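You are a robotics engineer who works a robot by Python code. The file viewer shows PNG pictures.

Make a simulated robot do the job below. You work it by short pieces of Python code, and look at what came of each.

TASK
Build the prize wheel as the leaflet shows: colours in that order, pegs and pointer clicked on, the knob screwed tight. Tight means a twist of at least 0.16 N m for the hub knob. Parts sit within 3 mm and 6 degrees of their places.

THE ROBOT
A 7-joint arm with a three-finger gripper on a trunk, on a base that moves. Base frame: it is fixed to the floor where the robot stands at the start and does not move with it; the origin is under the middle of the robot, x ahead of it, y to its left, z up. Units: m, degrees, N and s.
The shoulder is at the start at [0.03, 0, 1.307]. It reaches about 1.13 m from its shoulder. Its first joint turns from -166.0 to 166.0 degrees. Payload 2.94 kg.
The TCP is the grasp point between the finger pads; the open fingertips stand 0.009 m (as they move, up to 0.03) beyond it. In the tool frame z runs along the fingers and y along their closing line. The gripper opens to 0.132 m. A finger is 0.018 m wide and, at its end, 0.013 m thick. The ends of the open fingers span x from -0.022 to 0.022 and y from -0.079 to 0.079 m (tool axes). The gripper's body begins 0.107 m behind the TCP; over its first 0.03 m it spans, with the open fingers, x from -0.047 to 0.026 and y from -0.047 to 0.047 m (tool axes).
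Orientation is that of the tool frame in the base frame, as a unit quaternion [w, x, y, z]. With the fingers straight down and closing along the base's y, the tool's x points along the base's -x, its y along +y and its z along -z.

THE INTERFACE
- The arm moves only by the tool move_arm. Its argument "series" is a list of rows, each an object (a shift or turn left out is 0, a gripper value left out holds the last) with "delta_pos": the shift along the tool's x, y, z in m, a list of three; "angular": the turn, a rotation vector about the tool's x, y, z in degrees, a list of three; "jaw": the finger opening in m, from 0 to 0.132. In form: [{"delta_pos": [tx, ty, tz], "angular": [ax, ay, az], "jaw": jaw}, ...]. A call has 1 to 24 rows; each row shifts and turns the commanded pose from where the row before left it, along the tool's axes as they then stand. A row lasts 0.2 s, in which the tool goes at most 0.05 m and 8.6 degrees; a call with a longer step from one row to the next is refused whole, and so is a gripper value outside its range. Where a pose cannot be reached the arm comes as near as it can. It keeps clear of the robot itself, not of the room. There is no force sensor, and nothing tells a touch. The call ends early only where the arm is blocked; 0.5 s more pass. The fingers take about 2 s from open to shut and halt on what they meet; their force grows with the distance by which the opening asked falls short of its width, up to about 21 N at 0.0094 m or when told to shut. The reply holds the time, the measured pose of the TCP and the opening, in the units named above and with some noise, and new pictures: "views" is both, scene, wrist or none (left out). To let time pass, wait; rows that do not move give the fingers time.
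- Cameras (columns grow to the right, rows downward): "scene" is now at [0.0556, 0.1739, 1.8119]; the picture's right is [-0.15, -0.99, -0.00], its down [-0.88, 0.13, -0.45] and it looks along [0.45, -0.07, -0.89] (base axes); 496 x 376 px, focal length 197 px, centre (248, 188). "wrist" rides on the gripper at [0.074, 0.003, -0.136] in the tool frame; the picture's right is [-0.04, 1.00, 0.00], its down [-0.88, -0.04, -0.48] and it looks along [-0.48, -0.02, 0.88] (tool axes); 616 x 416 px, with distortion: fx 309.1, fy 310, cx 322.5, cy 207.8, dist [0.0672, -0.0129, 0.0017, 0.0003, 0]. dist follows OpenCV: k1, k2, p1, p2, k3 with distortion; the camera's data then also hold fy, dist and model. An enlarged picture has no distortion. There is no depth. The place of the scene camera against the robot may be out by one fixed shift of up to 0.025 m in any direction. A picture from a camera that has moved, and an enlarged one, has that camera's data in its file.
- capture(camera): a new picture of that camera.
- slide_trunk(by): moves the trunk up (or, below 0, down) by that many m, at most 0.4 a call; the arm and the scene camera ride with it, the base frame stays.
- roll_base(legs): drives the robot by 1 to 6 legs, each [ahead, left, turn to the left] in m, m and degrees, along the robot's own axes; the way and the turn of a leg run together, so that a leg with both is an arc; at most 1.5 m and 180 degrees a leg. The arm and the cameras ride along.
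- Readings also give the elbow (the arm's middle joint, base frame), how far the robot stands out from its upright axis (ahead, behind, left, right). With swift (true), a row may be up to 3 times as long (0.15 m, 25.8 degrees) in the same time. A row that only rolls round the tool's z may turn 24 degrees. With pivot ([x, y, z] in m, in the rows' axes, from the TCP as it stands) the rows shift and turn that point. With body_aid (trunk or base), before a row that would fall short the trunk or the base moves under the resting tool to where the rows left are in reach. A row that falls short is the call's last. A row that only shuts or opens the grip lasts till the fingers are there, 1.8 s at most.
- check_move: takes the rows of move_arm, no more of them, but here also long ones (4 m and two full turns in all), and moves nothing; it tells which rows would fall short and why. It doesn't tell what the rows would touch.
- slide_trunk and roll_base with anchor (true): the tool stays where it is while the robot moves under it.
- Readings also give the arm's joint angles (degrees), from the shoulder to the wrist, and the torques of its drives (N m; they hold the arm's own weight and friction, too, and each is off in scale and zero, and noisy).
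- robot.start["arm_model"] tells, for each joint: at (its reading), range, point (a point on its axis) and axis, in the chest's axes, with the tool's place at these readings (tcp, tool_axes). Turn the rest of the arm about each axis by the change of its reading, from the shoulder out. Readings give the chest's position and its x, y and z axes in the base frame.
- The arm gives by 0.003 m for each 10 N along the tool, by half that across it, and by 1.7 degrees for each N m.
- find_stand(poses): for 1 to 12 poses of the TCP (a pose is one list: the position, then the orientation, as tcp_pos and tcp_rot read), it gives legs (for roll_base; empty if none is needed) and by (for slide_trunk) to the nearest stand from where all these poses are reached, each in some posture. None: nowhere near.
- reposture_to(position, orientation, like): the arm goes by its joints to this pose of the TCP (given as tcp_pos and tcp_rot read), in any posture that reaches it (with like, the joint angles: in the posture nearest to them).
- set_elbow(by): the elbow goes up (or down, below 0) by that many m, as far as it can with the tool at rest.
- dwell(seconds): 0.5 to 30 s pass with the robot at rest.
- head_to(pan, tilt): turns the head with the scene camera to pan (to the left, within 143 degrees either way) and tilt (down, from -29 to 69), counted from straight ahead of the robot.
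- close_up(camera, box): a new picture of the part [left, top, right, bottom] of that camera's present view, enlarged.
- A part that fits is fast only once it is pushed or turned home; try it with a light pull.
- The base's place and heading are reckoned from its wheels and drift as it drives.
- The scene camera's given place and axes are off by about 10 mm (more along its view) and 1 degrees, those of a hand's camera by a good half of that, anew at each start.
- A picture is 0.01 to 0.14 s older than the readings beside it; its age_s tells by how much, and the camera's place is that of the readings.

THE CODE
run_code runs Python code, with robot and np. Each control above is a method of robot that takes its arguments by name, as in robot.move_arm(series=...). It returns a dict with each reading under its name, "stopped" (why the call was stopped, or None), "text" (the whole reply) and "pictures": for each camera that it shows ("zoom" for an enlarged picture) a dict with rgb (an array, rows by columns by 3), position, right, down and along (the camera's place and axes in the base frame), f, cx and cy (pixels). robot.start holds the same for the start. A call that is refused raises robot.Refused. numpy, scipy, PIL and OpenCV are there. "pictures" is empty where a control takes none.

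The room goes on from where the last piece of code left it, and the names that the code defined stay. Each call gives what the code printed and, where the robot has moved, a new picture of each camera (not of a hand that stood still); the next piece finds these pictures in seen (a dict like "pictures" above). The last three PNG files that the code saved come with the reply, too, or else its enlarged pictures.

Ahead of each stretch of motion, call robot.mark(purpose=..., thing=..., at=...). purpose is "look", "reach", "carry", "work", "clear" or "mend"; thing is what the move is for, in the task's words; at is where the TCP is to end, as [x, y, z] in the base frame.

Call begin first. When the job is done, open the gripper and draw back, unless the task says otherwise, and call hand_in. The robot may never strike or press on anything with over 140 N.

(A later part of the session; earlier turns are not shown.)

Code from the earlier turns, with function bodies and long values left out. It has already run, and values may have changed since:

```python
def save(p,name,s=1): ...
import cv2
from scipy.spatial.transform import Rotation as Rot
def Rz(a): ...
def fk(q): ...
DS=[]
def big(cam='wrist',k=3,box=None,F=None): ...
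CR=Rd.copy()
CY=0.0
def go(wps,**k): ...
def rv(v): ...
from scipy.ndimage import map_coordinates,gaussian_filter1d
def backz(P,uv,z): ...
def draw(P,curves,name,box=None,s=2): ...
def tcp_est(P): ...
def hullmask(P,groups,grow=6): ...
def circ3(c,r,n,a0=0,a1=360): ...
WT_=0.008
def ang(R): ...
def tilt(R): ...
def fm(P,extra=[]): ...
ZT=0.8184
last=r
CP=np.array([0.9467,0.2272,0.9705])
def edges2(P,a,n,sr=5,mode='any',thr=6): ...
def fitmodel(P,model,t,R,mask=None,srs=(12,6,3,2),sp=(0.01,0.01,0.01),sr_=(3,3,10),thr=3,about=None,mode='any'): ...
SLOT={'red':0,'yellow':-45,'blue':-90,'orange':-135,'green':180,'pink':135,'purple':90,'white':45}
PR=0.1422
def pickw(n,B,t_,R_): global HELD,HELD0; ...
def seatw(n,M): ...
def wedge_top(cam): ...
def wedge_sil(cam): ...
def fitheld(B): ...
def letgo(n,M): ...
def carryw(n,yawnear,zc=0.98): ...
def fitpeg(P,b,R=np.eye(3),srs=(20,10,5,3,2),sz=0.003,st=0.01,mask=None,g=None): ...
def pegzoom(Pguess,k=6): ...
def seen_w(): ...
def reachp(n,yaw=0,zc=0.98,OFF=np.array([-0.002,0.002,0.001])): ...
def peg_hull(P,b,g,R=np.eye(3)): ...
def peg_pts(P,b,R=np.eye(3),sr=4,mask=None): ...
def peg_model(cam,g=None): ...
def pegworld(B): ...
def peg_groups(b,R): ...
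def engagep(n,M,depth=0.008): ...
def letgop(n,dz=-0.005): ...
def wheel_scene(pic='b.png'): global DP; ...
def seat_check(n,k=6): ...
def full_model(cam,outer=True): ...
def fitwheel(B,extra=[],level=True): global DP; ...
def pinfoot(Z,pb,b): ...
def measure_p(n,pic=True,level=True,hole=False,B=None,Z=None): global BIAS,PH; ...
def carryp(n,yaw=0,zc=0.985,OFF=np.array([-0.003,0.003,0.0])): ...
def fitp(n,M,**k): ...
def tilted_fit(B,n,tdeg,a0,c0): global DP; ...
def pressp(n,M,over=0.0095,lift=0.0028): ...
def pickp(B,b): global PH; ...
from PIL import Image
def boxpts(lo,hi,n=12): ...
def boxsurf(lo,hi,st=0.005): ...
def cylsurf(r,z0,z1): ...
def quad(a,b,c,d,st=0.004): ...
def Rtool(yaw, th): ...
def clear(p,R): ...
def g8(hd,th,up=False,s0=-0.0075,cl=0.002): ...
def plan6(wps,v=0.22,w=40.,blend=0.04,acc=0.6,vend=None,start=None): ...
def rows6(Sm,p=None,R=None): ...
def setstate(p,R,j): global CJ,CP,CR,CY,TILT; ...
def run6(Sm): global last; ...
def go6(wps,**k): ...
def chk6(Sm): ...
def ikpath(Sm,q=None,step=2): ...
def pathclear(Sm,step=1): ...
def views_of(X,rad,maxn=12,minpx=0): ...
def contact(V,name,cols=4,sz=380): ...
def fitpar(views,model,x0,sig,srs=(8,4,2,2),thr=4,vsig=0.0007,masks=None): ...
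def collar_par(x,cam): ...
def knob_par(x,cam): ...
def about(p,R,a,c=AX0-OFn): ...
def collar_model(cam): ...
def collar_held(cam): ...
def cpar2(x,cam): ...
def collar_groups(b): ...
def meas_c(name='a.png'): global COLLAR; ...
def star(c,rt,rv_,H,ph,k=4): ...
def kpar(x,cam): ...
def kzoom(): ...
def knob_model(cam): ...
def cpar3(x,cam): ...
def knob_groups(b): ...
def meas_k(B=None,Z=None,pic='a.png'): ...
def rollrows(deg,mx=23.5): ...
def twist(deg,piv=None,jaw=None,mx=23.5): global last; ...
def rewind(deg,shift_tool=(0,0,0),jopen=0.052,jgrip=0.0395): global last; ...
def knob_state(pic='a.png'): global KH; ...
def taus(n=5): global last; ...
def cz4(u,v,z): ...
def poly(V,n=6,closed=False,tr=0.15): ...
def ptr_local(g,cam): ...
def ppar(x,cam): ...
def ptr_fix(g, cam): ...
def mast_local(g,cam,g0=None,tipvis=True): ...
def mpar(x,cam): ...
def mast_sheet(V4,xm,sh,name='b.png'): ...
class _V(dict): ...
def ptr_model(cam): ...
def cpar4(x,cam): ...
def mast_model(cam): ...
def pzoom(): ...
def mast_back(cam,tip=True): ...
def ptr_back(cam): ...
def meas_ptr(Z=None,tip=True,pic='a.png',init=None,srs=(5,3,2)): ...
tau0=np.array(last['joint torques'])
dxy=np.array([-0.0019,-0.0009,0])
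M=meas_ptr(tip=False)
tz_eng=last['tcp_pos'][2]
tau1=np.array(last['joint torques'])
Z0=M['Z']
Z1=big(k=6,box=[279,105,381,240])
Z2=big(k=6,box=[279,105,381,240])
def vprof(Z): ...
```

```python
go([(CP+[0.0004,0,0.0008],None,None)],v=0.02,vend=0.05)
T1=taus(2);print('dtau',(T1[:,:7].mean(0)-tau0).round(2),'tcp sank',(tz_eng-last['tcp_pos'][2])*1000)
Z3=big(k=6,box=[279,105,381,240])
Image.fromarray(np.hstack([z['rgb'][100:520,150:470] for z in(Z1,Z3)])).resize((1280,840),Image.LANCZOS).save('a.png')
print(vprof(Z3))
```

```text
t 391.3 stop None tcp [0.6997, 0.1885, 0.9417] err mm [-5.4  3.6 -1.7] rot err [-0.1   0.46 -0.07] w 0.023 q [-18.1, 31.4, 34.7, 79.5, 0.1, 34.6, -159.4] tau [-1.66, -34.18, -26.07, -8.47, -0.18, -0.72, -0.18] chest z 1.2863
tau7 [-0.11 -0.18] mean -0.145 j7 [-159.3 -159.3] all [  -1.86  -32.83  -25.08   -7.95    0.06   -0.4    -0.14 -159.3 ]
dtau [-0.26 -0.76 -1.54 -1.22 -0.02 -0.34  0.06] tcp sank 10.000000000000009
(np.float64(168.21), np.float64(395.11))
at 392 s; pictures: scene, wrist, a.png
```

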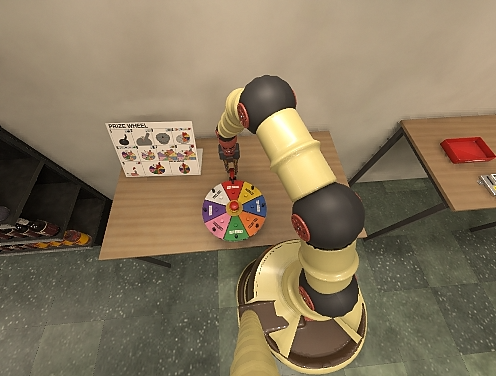

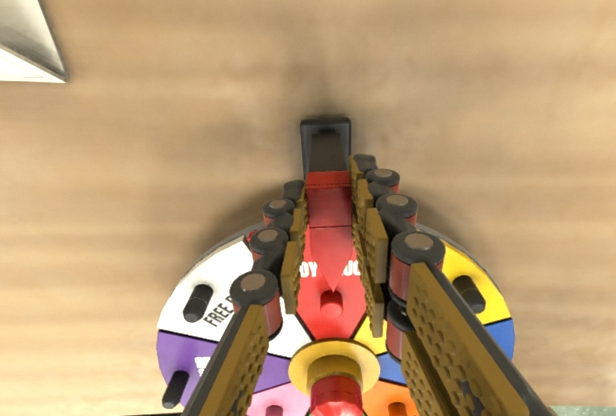

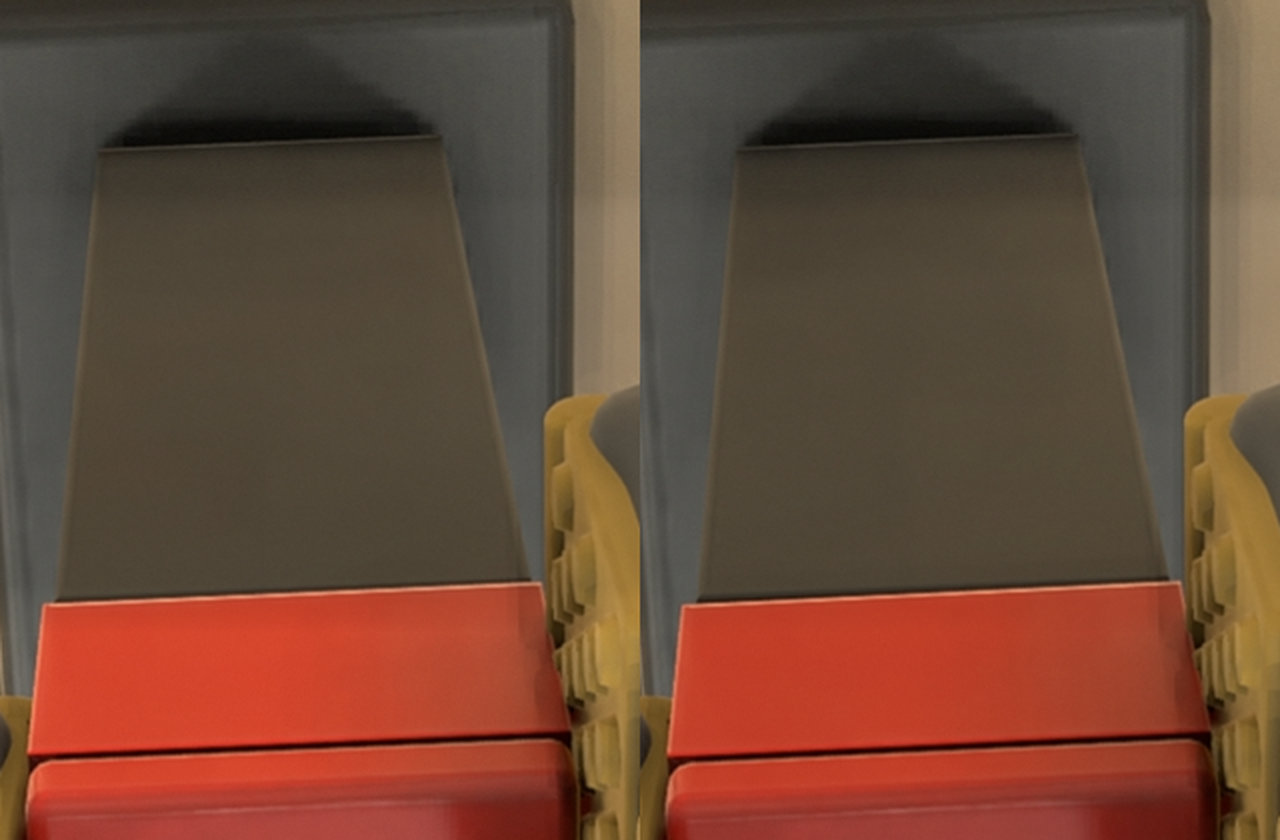

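```python
go([(CP+[0.0002,0,0.0012],None,None)],v=0.02,vend=0.05)
print('dtau',(np.array(last['joint torques'])-tau0).round(2),'tcp sank',(tz_eng-last['tcp_pos'][2])*1000)
Z4=big(k=6,box=[279,105,381,240])
Image.fromarray(np.hstack([z['rgb'][100:520,150:470] for z in(Z1,Z4)])).resize((1280,840),Image.LANCZOS).save('a.png')
print(vprof(Z4))
```

```text
t 392.9 stop None tcp [0.7017, 0.1892, 0.9437] err mm [-3.6  4.3 -0.9] rot err [-0.1   0.46 -0.07] w 0.023 q [-18.0, 31.2, 34.6, 79.5, 0.0, 34.9, -159.5] tau [-0.31, -33.68, -25.06, -7.81, -0.15, -0.74, -0.23] chest z 1.2864
dtau [ 1.29 -1.61 -1.51 -1.08 -0.23 -0.68 -0.02] tcp sank 9.199999999999985
(np.float64(166.48), np.float64(395.01))
at 393 s; pictures: scene, wrist, a.png
```

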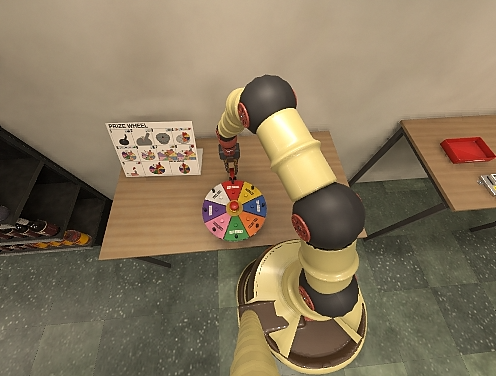

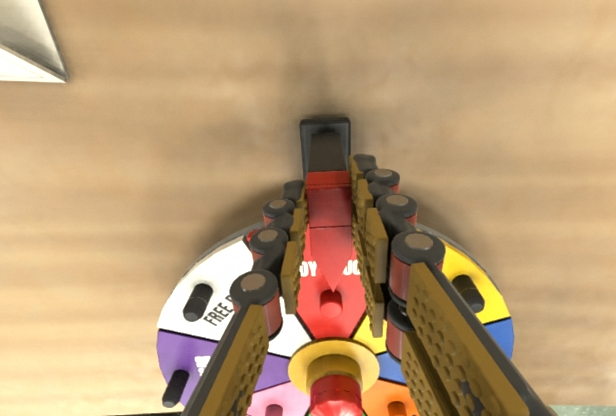

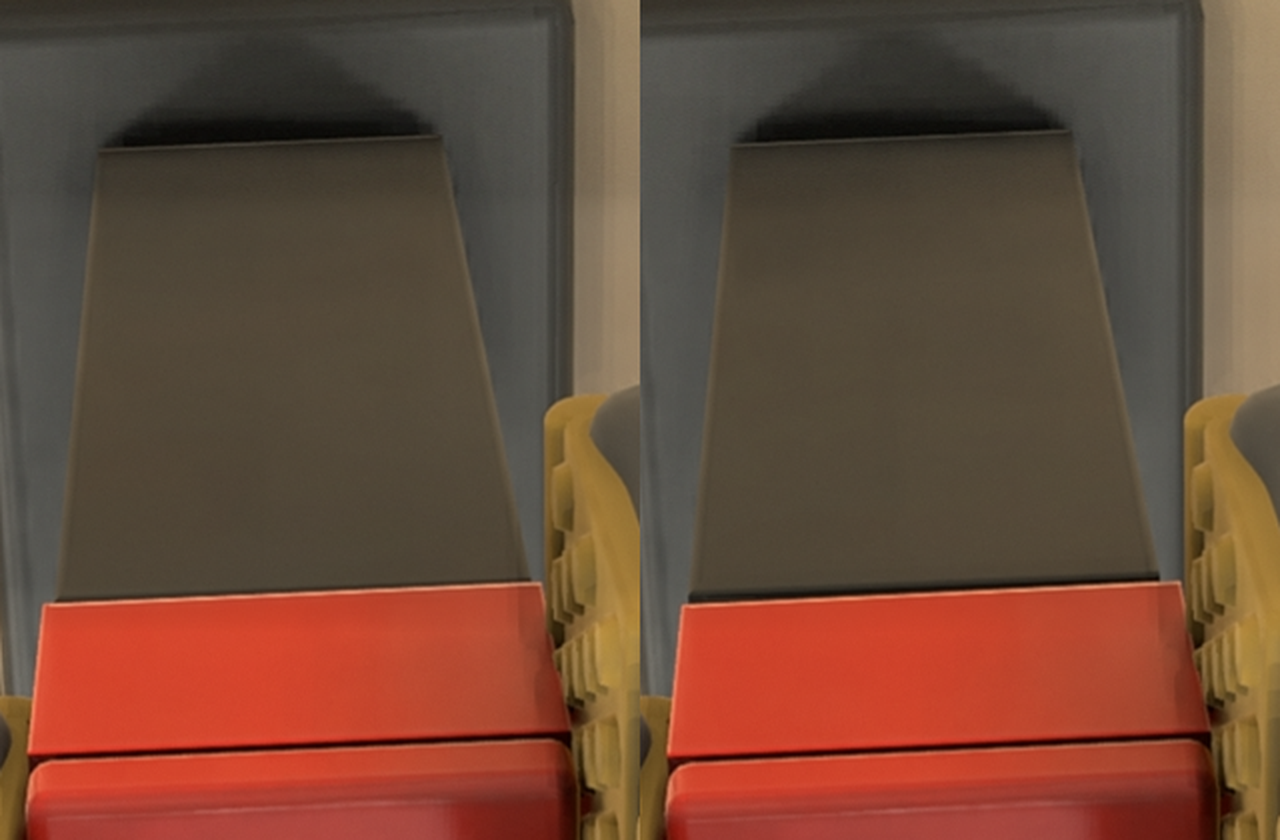

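```python
def wrench(q,dtau,zc=0.027):
    q=np.array(q,float);f=lambda q:(lambda p,R,_:(p+R[:,2]*zc,R))(*fk(q));p0,R0=f(q);J=np.zeros((6,7))
    for i in range(7):
        e=np.zeros(7);e[i]=0.01;p1,R1=f(q+e);J[:3,i]=(p1-p0)/np.radians(.01);J[3:,i]=Rot.from_matrix(R1@R0.T).as_rotvec()/np.radians(.01)
    sg=np.array([.5,.6,.5,.45,.15,.15,.05]);A=-J.T/sg[:,None];pri=np.diag([1/50]*3+[1/0.08]*3)
    x=np.linalg.lstsq(np.vstack([A,pri]),np.r_[np.array(dtau)/sg,np.zeros(6)],rcond=None)[0];return x.round(2),((-J.T@x-dtau)/sg).round(1)
q=last['joint angles']
free=np.array([-1.9,-32.07-0.2,-23.55,-6.73,0.12,-0.03,-0.2])
for nm,T in [('engaged',[-1.33,-32.11,-24.24,-7.75,0.12,-0.57,-0.2]),('press',[-0.44,-24.17,-18.89,-5.85,-0.28,-1.26,-0.15]),('pull1',[-1.09,-33.59,-25.39,-8.67,-0.03,-0.86,-0.25]),('pull2',[-1.66,-34.18,-26.07,-8.47,-0.18,-0.72,-0.18]),('pull2b',[-1.86,-32.83,-25.08,-7.95,0.06,-0.4,-0.14]),('pull3',last['joint torques'])]:
    print(nm,*wrench(q,np.array(T)-free))
Image.new('RGB',(8,8)).save('a.png')
```

```text
engaged [-2.02 -0.09  1.04 -0.01 -0.01  0.01] [-0.5 -0.4  0.2  0.3 -0.5 -0.2  0.1]
press [-5.06  0.96 15.04  0.01 -0.02  0.03] [ 0.1 -1.   0.4  1.   0.1 -0.6 -0.3]
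pull1 [-3.05  0.16 -0.53 -0.01 -0.   -0.03] [-0.3 -0.1 -0.   0.1 -0.4 -0.1  0.4]
pull2 [-2.49  0.25 -2.01  0.02  0.01  0.  ] [ 0.8 -0.2  0.5 -0.4  0.8  0.1 -0.3]
pull2b [-1.45 -0.22 -0.85  0.01 -0.01  0.04] [ 0.3 -0.8  0.6  0.3  0.3 -0.3 -0.4]
pull3 [-2.71  1.39 -0.56 -0.02  0.01 -0.01] [-0.6  0.5  0.1 -0.9 -0.6  0.4  0.3]
at 393 s; pictures: a.png
```

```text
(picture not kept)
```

```python
zs=CP[2]-0.0015;xy=CP[:2]+[-0.0011,0.0003]
robot.mark(purpose='work',thing='red pointer (lift clear and press home again)',at=np.r_[xy,zs].tolist())
go([(np.r_[xy,zs+0.0175],None,None)],v=0.04,vend=0.15)
free=np.array(last['joint torques'])*0.5+free*0.5
go([(np.r_[xy,zs-0.011],None,None)],v=0.025,vend=0.08)
print(*wrench(last['joint angles'],np.array(last['joint torques'])-free))
Z5=big(k=6,box=[279,105,381,240])
Image.fromarray(np.hstack([z['rgb'][100:620,100:520] for z in(Z1,Z5)])).resize((1260,780),Image.LANCZOS).save('a.png')
print(vprof(Z5))
```

```text
t 394.0 stop None tcp [0.7005, 0.189, 0.9615] err mm [-3.7  3.8  0.9] rot err [-0.22  0.23  0.04] w 0.023 q [-18.1, 29.6, 34.2, 80.3, -0.2, 35.9, -159.3] tau [-2.36, -31.19, -23.94, -6.96, 0.16, 0.08, -0.14] chest z 1.2871
t 395.5 stop None tcp [0.7003, 0.1901, 0.9426] err mm [-3.9  4.9 10.5] rot err [-0.34  0.24  0.04] w 0.023 q [-18.1, 32.2, 34.4, 78.7, -0.1, 35.1, -159.3] tau [-1.5, -19.98, -15.58, -5.23, -0.01, -2.33, -0.17] chest z 1.2867
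[-7.78 -1.44 24.67 -0.    0.    0.  ] [-0.1  0.6 -0.9  0.5 -0.1  0.   0. ]
(np.float64(167.5), np.float64(395.03))
at 396 s; pictures: scene, wrist, a.png
```

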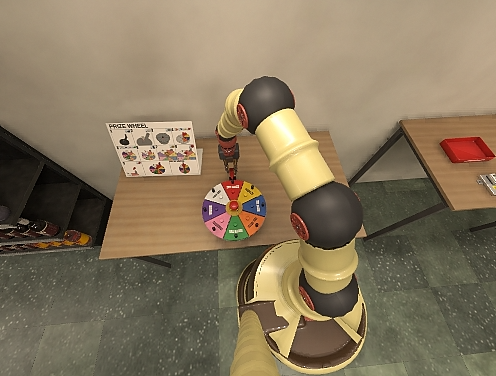

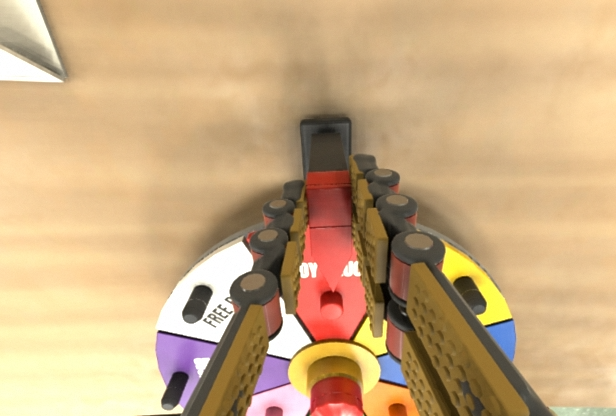

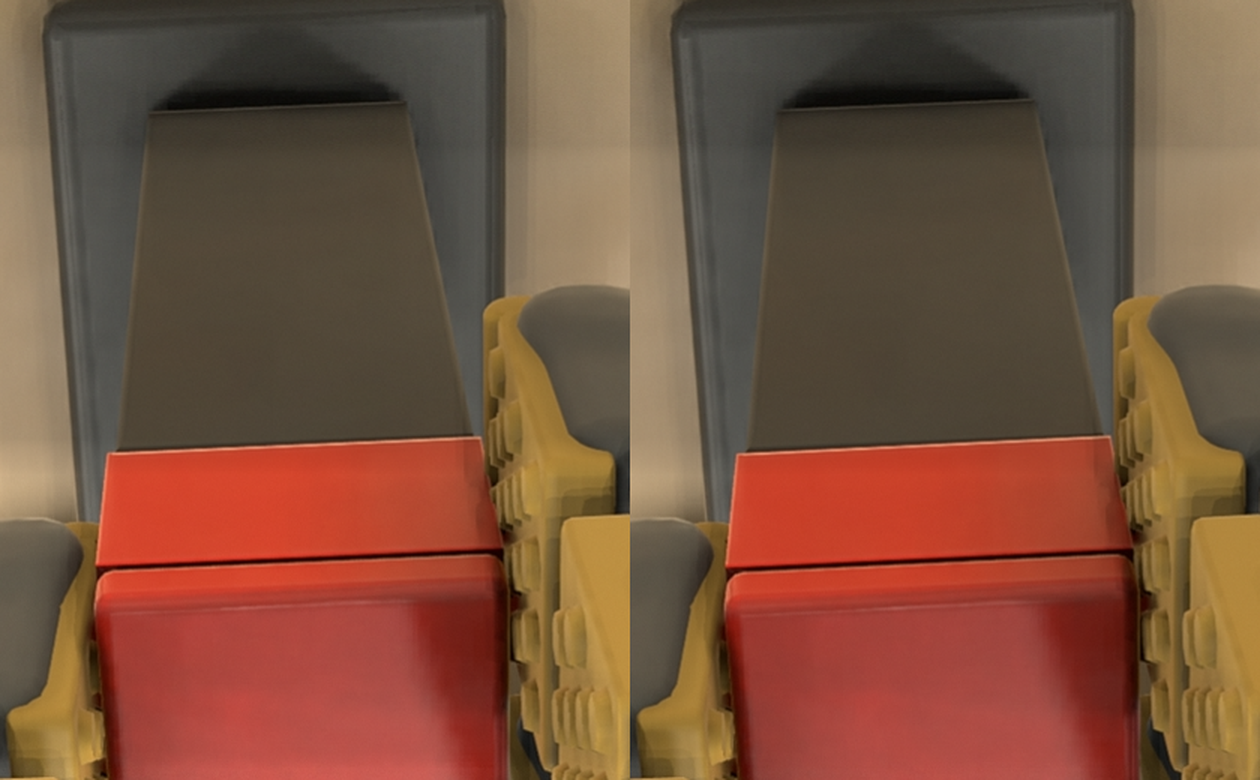

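```python
robot.mark(purpose='work',thing='red pointer (light pull to check the click)',at=np.r_[xy,zs+0.0024].tolist())
go([(np.r_[xy+[-0.0003,0],zs+0.0024],None,None)],v=0.025,vend=0.05)
print(*wrench(last['joint angles'],np.array(last['joint torques'])-free))
Z6=big(k=6,box=[279,105,381,240])
Image.fromarray(np.hstack([z['rgb'][100:520,150:470] for z in(Z5,Z6)])).resize((1280,840),Image.LANCZOS).save('a.png')
print(vprof(Z6))
```

```text
t 396.5 stop None tcp [0.7003, 0.19, 0.9425] err mm [-3.6  4.8 -3. ] rot err [-0.22  0.23  0.04] w 0.023 q [-18.1, 31.1, 34.8, 79.7, 0.0, 34.3, -159.5] tau [-0.37, -34.98, -26.38, -7.88, -0.23, -0.08, -0.09] chest z 1.2862
[-0.94  2.5  -5.   -0.01  0.01  0.06] [-0.2  0.3  0.2 -0.9 -0.2  0.4 -0.4]
(np.float64(169.09), np.float64(396.61))
at 396 s; pictures: scene, wrist, a.png
```

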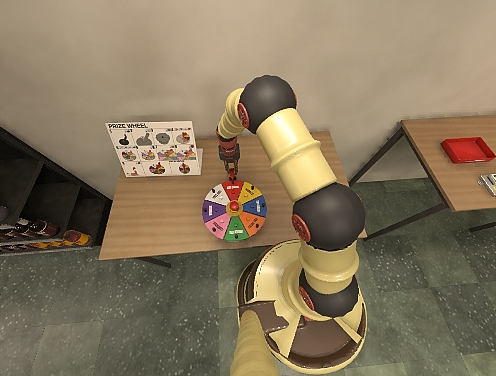

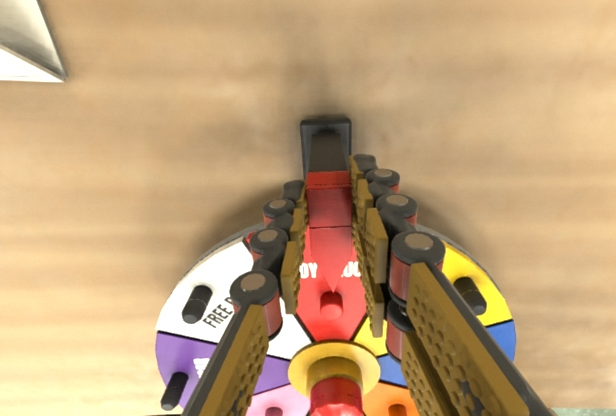

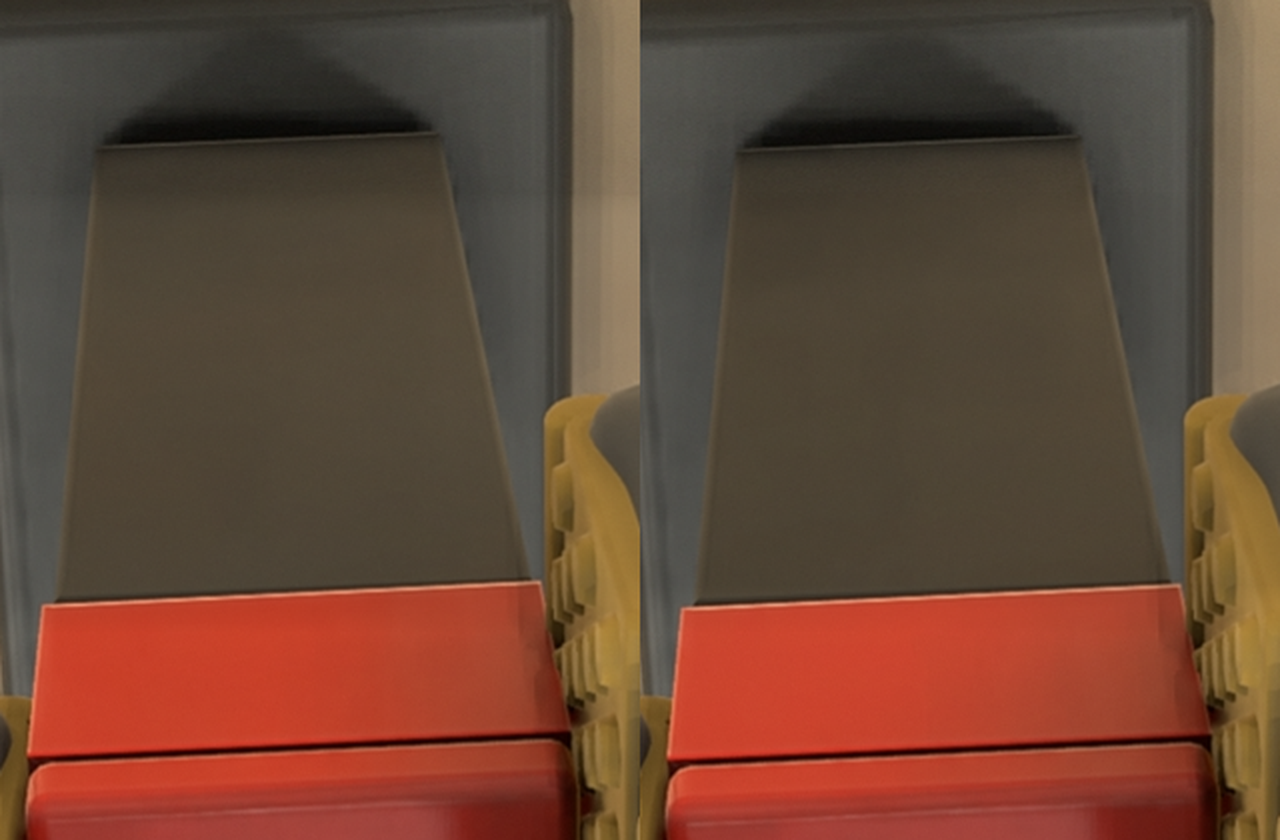

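```python
qw=[-14.4,44.1,34.1,71.9,44.8,63.1,29.6]
fw=(np.array([-1.67,-34.05,-22.01,-5.35,1.13,1.36,-0.25])+np.array([-2.71,-34.57,-23.07,-5.98,1.4,1.0,-0.23])+np.array([-1.83,-33.49,-22.05,-4.71,0.97,1.44,-0.2]))/3
for nm,T in [('eng',[-2.71,-34.57,-23.07,-5.98,1.4,1.0,-0.23]),('press',[-2.54,-26.67,-18.76,-5.48,0.94,-2.29,-0.3]),('pull1',[-1.71,-35.18,-23.56,-5.3,1.36,1.53,-0.07]),('pull2',[-2.17,-35.87,-24.34,-6.38,1.79,1.57,-0.1])]:
    print(nm,*wrench(qw,np.array(T)-fw))
for P in DS[100:196]:
    if P['cam']=='wrist' and P['f']<700:
        r=P['tcp'][:2]-[0.5063,0.1995]
        print(P['id'],'az',round(np.degrees(np.arctan2(r[1],r[0]))),'r',round(np.linalg.norm(r),3),'CPz',P['CP'][2].round(4),'tcpz',P['tcp'][2],'give',round((P['tcp'][2]-P['CP'][2])*1000,1),'w',P['width'])
Image.new('RGB',(8,8)).save('a.png')
```

```text
eng [-0.95 -1.18  0.3   0.02  0.01 -0.02] [ 0.7  0.4  0.3  0.   0.5  0.2 -0.1]
press [-3.59 -3.83 16.26 -0.04  0.02 -0.03] [-0.5 -0.8  0.1  0.2 -0.3 -0.3  0.5]
pull1 [-0.31  0.45 -2.16  0.06 -0.05  0.08] [ 0.1 -0.   0.7 -0.9 -0.1  0.2 -0.9]
pull2 [-1.11 -0.97 -2.9   0.05 -0.05  0.06] [ 0.1 -0.2  0.4 -0.1  0.1 -0.  -0.7]
101 az 139 r 0.142 CPz 0.9404 tcpz 0.9397 give -0.7 w 0.0132
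105 az 138 r 0.14 CPz 0.9295 tcpz 0.9296 give 0.1 w 0.0132
108 az 137 r 0.141 CPz 0.9151 tcpz 0.919 give 3.9 w 0.0132
111 az 137 r 0.14 CPz 0.9296 tcpz 0.9282 give -1.4 w 0.0132
114 az 137 r 0.141 CPz 0.9411 tcpz 0.9408 give -0.3 w 0.0132
117 az 138 r 0.142 CPz 0.9293 tcpz 0.9286 give -0.7 w 0.0132
120 az 138 r 0.141 CPz 0.9119 tcpz 0.9174 give 5.5 w 0.0132
123 az 138 r 0.142 CPz 0.9294 tcpz 0.931 give 1.6 w 0.0132
126 az 138 r 0.142 CPz 0.9384 tcpz 0.9385 give 0.1 w 0.0132
129 az 138 r 0.142 CPz 0.9286 tcpz 0.9279 give -0.7 w 0.0132
132 az 137 r 0.142 CPz 0.9126 tcpz 0.9172 give 4.6 w 0.0132
135 az 138 r 0.141 CPz 0.9241 tcpz 0.9229 give -1.2 w 0.0132
141 az 92 r 0.141 CPz 0.9406 tcpz 0.9406 give 0.0 w 0.0137
145 az 93 r 0.141 CPz 0.9277 tcpz 0.9255 give -2.2 w 0.0137
147 az 92 r 0.141 CPz 0.913 tcpz 0.9173 give 4.3 w 0.0137
149 az 93 r 0.141 CPz 0.9255 tcpz 0.9232 give -2.3 w 0.0137
154 az 3 r 0.141 CPz 0.9431 tcpz 0.9434 give 0.3 w 0.0134
156 az 3 r 0.142 CPz 0.9298 tcpz 0.928 give -1.8 w 0.0134
158 az 3 r 0.143 CPz 0.9152 tcpz 0.919 give 3.8 w 0.0134
160 az 3 r 0.142 CPz 0.9257 tcpz 0.9243 give -1.4 w 0.0134
165 az -41 r 0.141 CPz 0.9411 tcpz 0.941 give -0.1 w 0.014
168 az -42 r 0.143 CPz 0.9276 tcpz 0.9264 give -1.2 w 0.014
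170 az -41 r 0.142 CPz 0.9121 tcpz 0.9156 give 3.5 w 0.0137
172 az -43 r 0.141 CPz 0.9254 tcpz 0.9231 give -2.3 w 0.0137
177 az -87 r 0.143 CPz 0.9448 tcpz 0.9441 give -0.7 w 0.0139
179 az -86 r 0.142 CPz 0.9316 tcpz 0.9305 give -1.1 w 0.0139
181 az -85 r 0.142 CPz 0.9164 tcpz 0.9221 give 5.7 w 0.0139
183 az -86 r 0.143 CPz 0.9287 tcpz 0.9274 give -1.3 w 0.0139
188 az -130 r 0.142 CPz 0.9417 tcpz 0.9411 give -0.6 w 0.0138
190 az -130 r 0.141 CPz 0.9291 tcpz 0.9279 give -1.2 w 0.0138
192 az -130 r 0.142 CPz 0.9127 tcpz 0.9175 give 4.8 w 0.0136
194 az -130 r 0.144 CPz 0.925 tcpz 0.9243 give -0.7 w 0.0136
at 396 s; pictures: a.png
```

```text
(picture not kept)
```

```python
def template(P,td,Rdd,pegb):
    g=cv2.GaussianBlur(P['rgb'].astype(np.float32),(0,0),1.0);gx=cv2.Sobel(g,cv2.CV_32F,1,0)/8;gy=cv2.Sobel(g,cv2.CV_32F,0,1)/8
    E=cv2.Canny(cv2.GaussianBlur(P['rgb'],(0,0),1.0),120,220)>0;m=fm(P,peg_groups(pegb,np.eye(3)))
    gr=[np.vstack([circ3([0,0,0],0.027,24)[0],circ3([0,0,0.045],0.022,24)[0]])+td]
    for s_ in SLOT.values():
        for r_,rr,hh in((0.0883,0.012,0.023),(PR,0.010,0.036)):
            c=td+Rdd@Rz(s_)@[r_,0,0];gr.append(np.vstack([circ3([0,0,0.007],rr,12)[0],circ3([0,0,hh],rr,12)[0]])+c)
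    m=m|hullmask(P,gr);v,u=np.where(E&~m);k=np.random.default_rng(0).permutation(len(u))[:1500];u,v=u[k],v[k]
    ch=(gx[v,u]**2+gy[v,u]**2).argmax(1);n=np.c_[gx[v,u,ch],gy[v,u,ch]];n/=np.linalg.norm(n,axis=1)[:,None]
    uv,ok=edges2(P,np.c_[u,v]+0.5,n,1.5,'any',8);uv,n=uv[ok],n[ok]
    X=backz(P,uv,td[2]+WT_);X2=backz(P,uv+0.1*np.c_[-n[:,1],n[:,0]],td[2]+WT_);T=X2-X;T/=np.linalg.norm(T,axis=1)[:,None]
    Xl=(X-td)@Rdd;r=np.linalg.norm(Xl[:,:2],axis=1);a=np.degrees(np.arctan2(Xl[:,1],Xl[:,0]));da=np.radians(np.abs((a-22.5+22.5)%45-22.5))
    keep=(r<0.135)&(r>0.09)&(r*np.sin(np.radians(22.5)-da)>0.006)   # lettering only: lies in the wedges' top plane
    return Xl[keep],(T@Rdd)[keep]
def audit(name,ie,others):
    P=DS[ie];t,Rt=tcp_est(P);r=t[:2]-[0.5063,0.1995];a0=np.degrees(np.arctan2(r[1],r[0]))-SLOT[name];rad=np.r_[r/np.linalg.norm(r),0]
    td=np.r_[t[:2]-PR*rad[:2],0.8764];Rdd=Rz(a0);pt=np.array([0,0,0.0372]);TM=template(P,td,Rdd,t+Rt@pt);out=[]
    for i,t0 in [(ie,0)]+others:
        Q=DS[i];t,Rt=tcp_est(Q);best=None
        for tt in (t0-0.5,t0,t0+0.5):
            r2=t[:2]-[0.5063,0.1995]
            for da in(-0.5,0,0.5):
                R0=rv(np.radians(tt)*np.cross([0,0,1],rad))@Rz(np.degrees(np.arctan2(r2[1],r2[0]))-SLOT[name]+da);c0=np.r_[t[:2]-PR*r2/np.linalg.norm(r2),0.8764+0.02*abs(np.radians(tt))]
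                a=fitmodel(Q,lambda c:TM,c0,R0,fm(Q),srs=(4,3,2,1.5),thr=6,sr_=(2,2,2),sp=(.003,.003,.003))
                if best is None or a[2]['inl']>best[2]['inl']: best=a
        h=((t+Rt@pt)-(best[0]+best[1]@Rz(SLOT[name])@[PR,0,WT_]))@best[1][:,2]
        out.append('%d: tilt %.2f h %.2f (%d/%d)'%(i,tilt(best[1])@rad[:2],h*1000,best[2]['inl'],best[2]['of']))
    print(name,' | '.join(out))
audit('pink',105,[(108,1.75),(111,-0.3)])
audit('pink',117,[(120,1.75),(123,-0.3)])
audit('pink',129,[(132,1.75),(135,-0.5)])
audit('purple',145,[(147,1.75),(149,-0.5)])
audit('red',156,[(158,1.75),(160,-0.5)])
audit('yellow',168,[(170,1.75),(172,-0.7)])
audit('blue',179,[(181,1.75),(183,-0.5)])
audit('orange',190,[(192,1.75),(194,-0.7)])
for P in DS[70:100]:
    if P['cam']=='wrist':
        r=P['tcp'][:2]-[0.5063,0.1995];print(P['id'],int(P['f']),'az',round(np.degrees(np.arctan2(r[1],r[0]))),'r',round(np.linalg.norm(r),3),'CPz',P['CP'][2].round(4),'tcpz',P['tcp'][2],'w',P['width'])
Image.new('RGB',(8,8)).save('a.png')
```

```text
pink 105: tilt 0.00 h 7.56 (560/560) | 108: tilt 1.71 h 0.89 (517/517) | 111: tilt -0.06 h 7.05 (560/560)
pink 117: tilt 0.00 h 6.88 (576/576) | 120: tilt 1.74 h -0.64 (534/534) | 123: tilt -0.10 h 7.69 (575/575)
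pink 129: tilt 0.00 h 6.89 (543/544) | 132: tilt 1.73 h -0.22 (499/499) | 135: tilt -0.67 h -0.26 (527/527)
purple 145: tilt 0.00 h 5.21 (518/518) | 147: tilt 1.77 h 0.22 (502/505) | 149: tilt -0.84 h 0.26 (513/513)
red 156: tilt 0.00 h 7.18 (560/560) | 158: tilt 1.77 h 1.60 (554/554) | 160: tilt -0.48 h 1.54 (555/555)
yellow 168: tilt 0.00 h 5.09 (482/487) | 170: tilt 1.91 h -1.74 (469/474) | 172: tilt -1.49 h -1.68 (477/481)
blue 179: tilt 0.00 h 8.86 (495/495) | 181: tilt 1.76 h 3.18 (457/457) | 183: tilt -0.75 h 3.24 (469/469)
orange 190: tilt 0.00 h 7.28 (504/504) | 192: tilt 1.87 h -0.08 (411/411) | 194: tilt -0.78 h -0.12 (453/453)
70 620 az -83 r 0.383 CPz 0.891 tcpz 0.8908 w 0.035
72 930 az -83 r 0.381 CPz 0.8588 tcpz 0.86 w 0.0169
73 620 az 180 r 0.091 CPz 0.9427 tcpz 0.9429 w 0.0169
74 620 az -177 r 0.088 CPz 0.9315 tcpz 0.9311 w 0.0169
75 620 az -177 r 0.089 CPz 0.9169 tcpz 0.9166 w 0.0169
76 1550 az 18 r 0.307 CPz 0.887 tcpz 0.884 w 0.034
78 1860 az 18 r 0.311 CPz 0.8586 tcpz 0.8579 w 0.0137
79 620 az -178 r 0.141 CPz 0.9409 tcpz 0.9408 w 0.0137
80 1860 az -178 r 0.141 CPz 0.9409 tcpz 0.9408 w 0.0137
81 1860 az -178 r 0.141 CPz 0.9409 tcpz 0.9408 w 0.0137
82 620 az -177 r 0.142 CPz 0.9287 tcpz 0.9278 w 0.0137
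83 1860 az -177 r 0.142 CPz 0.9287 tcpz 0.9278 w 0.0137
84 1860 az -177 r 0.142 CPz 0.9287 tcpz 0.9278 w 0.0137
85 620 az -177 r 0.142 CPz 0.9177 tcpz 0.9204 w 0.0137
86 1860 az -177 r 0.142 CPz 0.9177 tcpz 0.9204 w 0.0137
87 1860 az -177 r 0.142 CPz 0.9177 tcpz 0.9204 w 0.0137
88 620 az -177 r 0.141 CPz 0.9147 tcpz 0.9195 w 0.0137
89 1860 az -177 r 0.141 CPz 0.9147 tcpz 0.9195 w 0.0137
90 1860 az -177 r 0.141 CPz 0.9147 tcpz 0.9195 w 0.0137
92 620 az -176 r 0.143 CPz 0.9117 tcpz 0.9182 w 0.0137
93 1860 az -176 r 0.143 CPz 0.9117 tcpz 0.9182 w 0.0137
94 1860 az -176 r 0.143 CPz 0.9117 tcpz 0.9182 w 0.0137
95 620 az -177 r 0.142 CPz 0.9282 tcpz 0.9256 w 0.0137
96 1860 az -177 r 0.142 CPz 0.9282 tcpz 0.9256 w 0.0137
97 1860 az -177 r 0.142 CPz 0.9282 tcpz 0.9256 w 0.0137
98 1550 az -15 r 0.273 CPz 0.889 tcpz 0.8884 w 0.0337
at 396 s; pictures: a.png
```

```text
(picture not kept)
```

```python
audit('green',82,[(92,1.75),(95,-1.4)])
Z7=big(k=6,box=[279,105,381,240]);print('still seated',vprof(Z7))
pe=np.array([0.66,-0.10,1.06])
robot.mark(purpose='clear',thing='red pointer',at=pe.tolist())
p=CP+[0,0.0003,-0.0026]
S0=[(p,CR,0.0),(p,CR,0.046),(p,CR,0.046),(p,CR,0.046),(p,CR,0.046)]
run6(S0)
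Z8=big(k=6,box=[279,105,381,240])
go([(np.r_[CP[:2],1.03],CY,0.05),(pe,CY-45,0.07)],blend=0.04,vend=0.3)
S=big('scene',6,box=[190,150,280,248],F=197*12);save(S,'a.png');save(Z8,'b.png')
```

```text
green 82: tilt 0.00 h 7.19 (317/317) | 92: tilt 1.99 h 0.42 (296/296) | 95: tilt -1.44 h 0.45 (310/310)
still seated (np.float64(169.11), np.float64(396.61))
t 398.1 stop None tcp [0.6998, 0.1889, 0.9427] err mm [-4.1  3.4 -0.2] rot err [-0.22  0.23  0.04] w 0.046 q [-18.1, 31.1, 34.7, 79.7, -0.1, 34.6, -159.4] tau [-1.83, -31.19, -23.52, -6.84, 0.16, 0.03, -0.19] chest z 1.2867
t 401.5 stop None tcp [0.6551, -0.0941, 1.0588] err mm [-4.9  5.9 -1.2] rot err [-0.33  0.39 -0.09] w 0.0691 q [9.9, 13.5, 34.3, 93.0, -0.3, 39.2, -142.3] tau [-2.44, -26.31, -22.72, -7.04, 0.09, -0.02, -0.18] chest z 1.2873
at 401 s; pictures: scene, wrist, a.png, b.png
```

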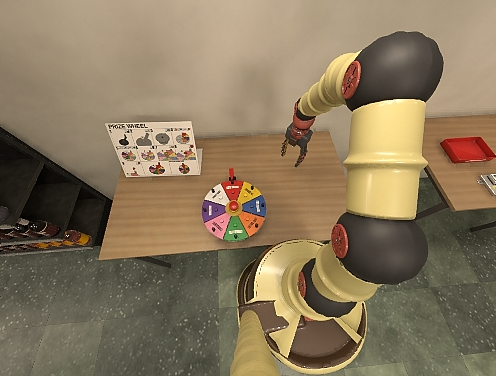

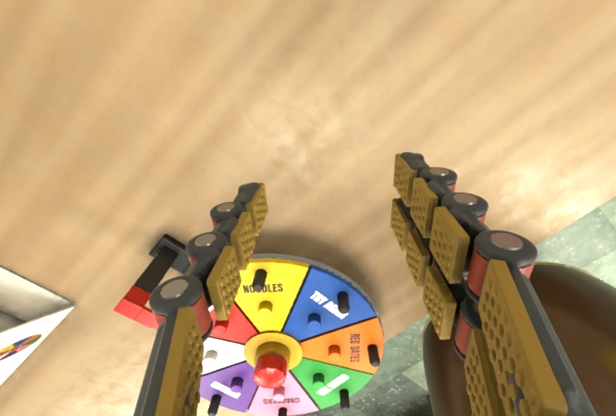

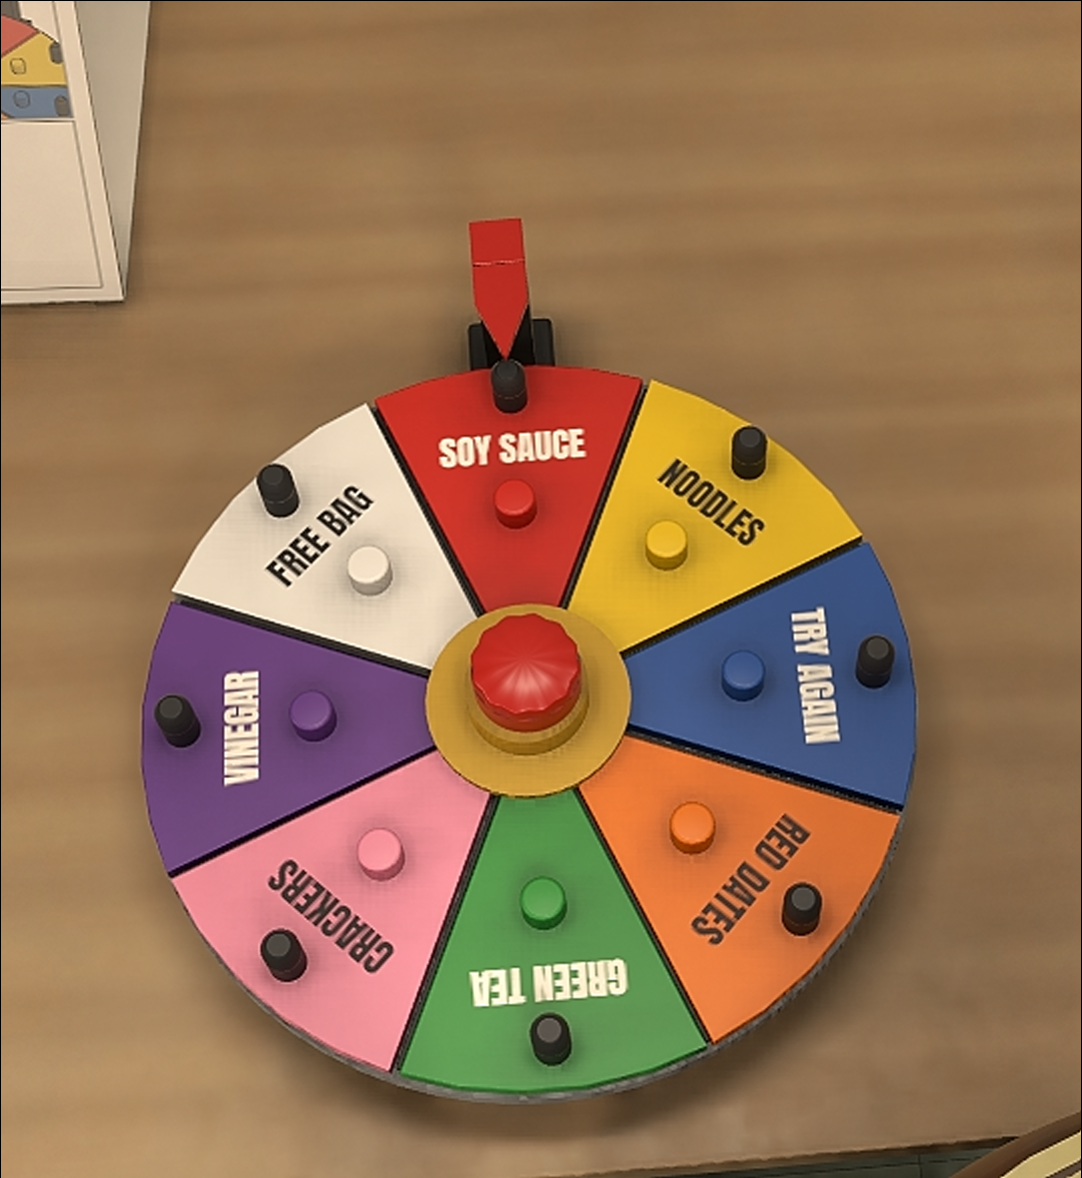

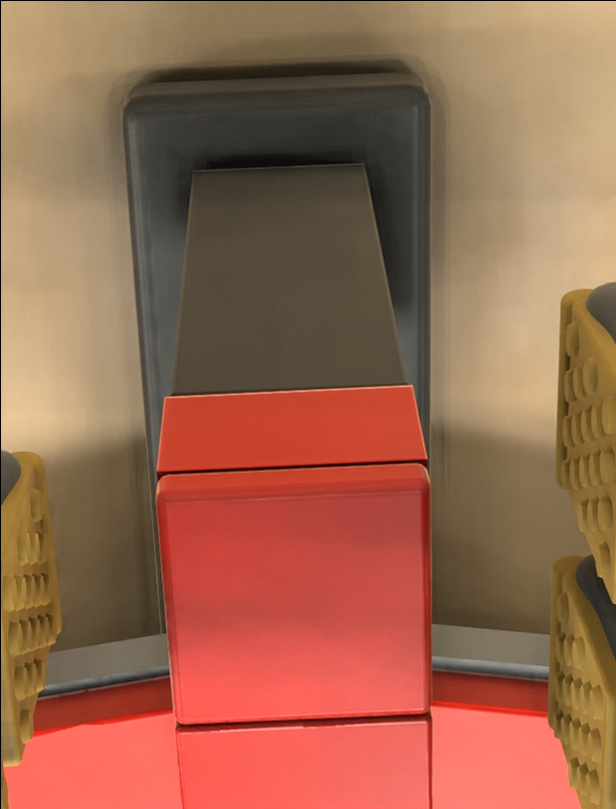

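```python
Wv=big(k=5,box=[100,230,400,416]);save(Wv,'a.png',1.0)
td,Rdd,q=fitmodel(S,full_model,[0.5065,0.1997,0.8764],Rz(-2.8),None,srs=(14,8,4,2),sr_=(0.3,0.3,10),sp=(.001,.001,.0005));print('wheel',td,round(ang(Rdd),1),tilt(Rdd))
for n_,s_ in SLOT.items():
    c=td+Rdd@Rz(s_)@[PR,0,WT_];b,R_,qq=fitmodel(S,peg_model,c,np.eye(3),None,srs=(4,3,2),sr_=(.1,.1,.001),sp=(.0003,.0003,.003),thr=3);print(n_,((b-c)*1000).round(1),qq['inl'],qq['of'])
pS,RpS,q=fitmodel(S,ptr_model,[0.7015,0.19,0.908],Rz(177.3),None,srs=(8,4,2),sr_=(0.1,0.1,2),sp=(.002,.002,1e-5));print('pointer',pS,round(ang(RpS),1),q['inl'],q['of'])
L=big('scene',6,box=[100,115,210,185],F=197*12)
draw(L,[np.array([(0.8095,0.790,ZT),(0.7655,0.372,ZT),(0.960,0.775,1.081),(0.919,0.356,1.077),(0.9535,0.350,ZT+.002)])],'b.png',[0,0,L['rgb'].shape[1],L['rgb'].shape[0]],1)
```

```text
wheel [0.5063 0.1995 0.8763] -2.8 [-0.16 -0.22]
red [-0.1 -0.2 -0.1] 54 66
yellow [-0.1 -0.1  0.1] 66 66
blue [-0.1  0.   0.4] 66 66
orange [-0.   0.1 -0.2] 50 66
green [ 0.1  0.1 -1.3] 50 66
pink [-0.  -0.1 -0. ] 50 66
purple [ 0.  -0.2 -0.4] 66 66
white [ 0.  -0.2 -0.5] 66 66
pointer [0.7017 0.1898 0.908 ] 177.6 80 83
at 401 s; pictures: a.png, b.png
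```

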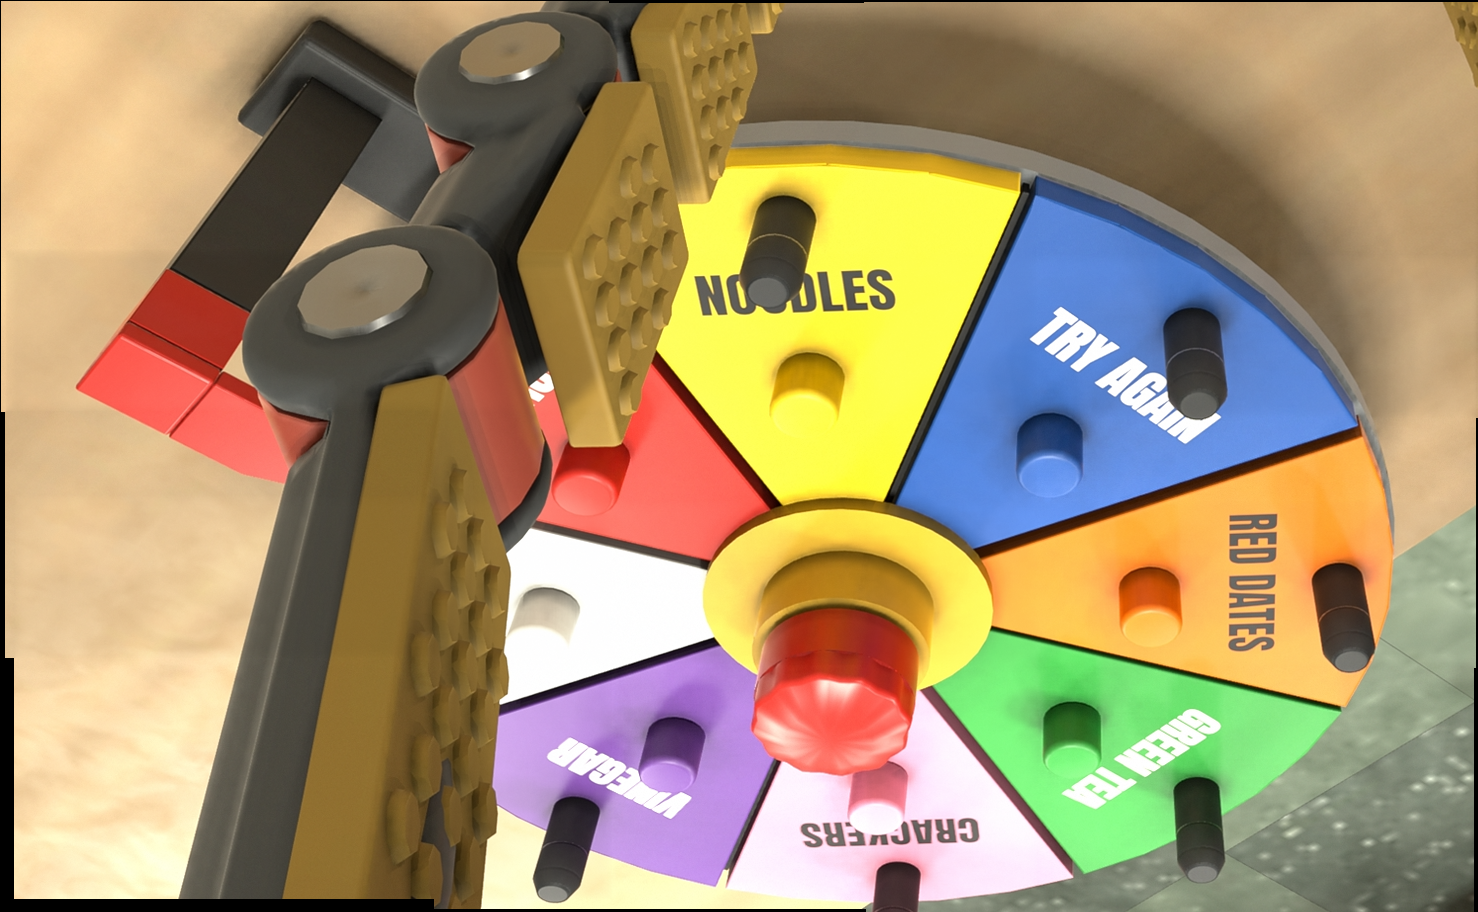

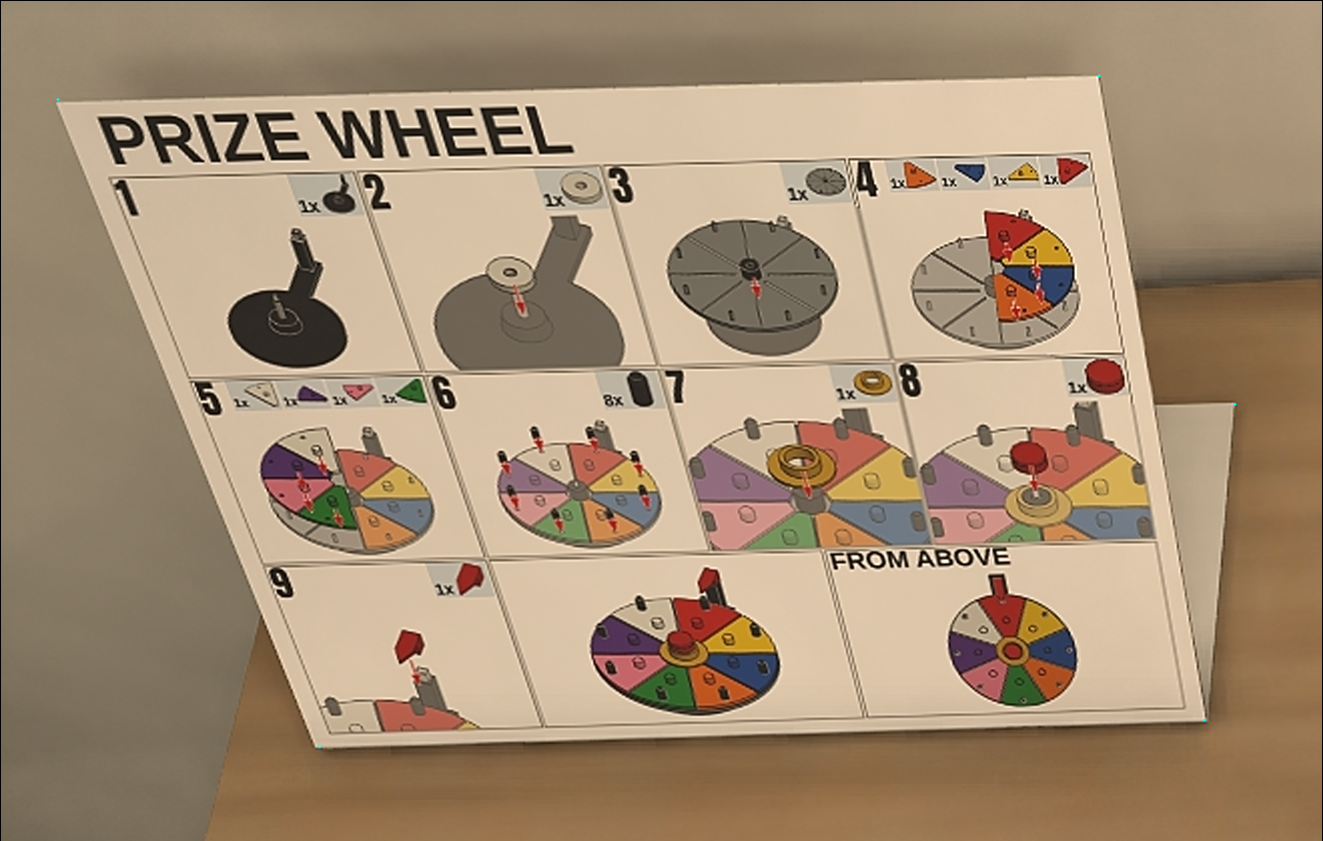

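Request:
hand_in()

```text
Handed in.
```

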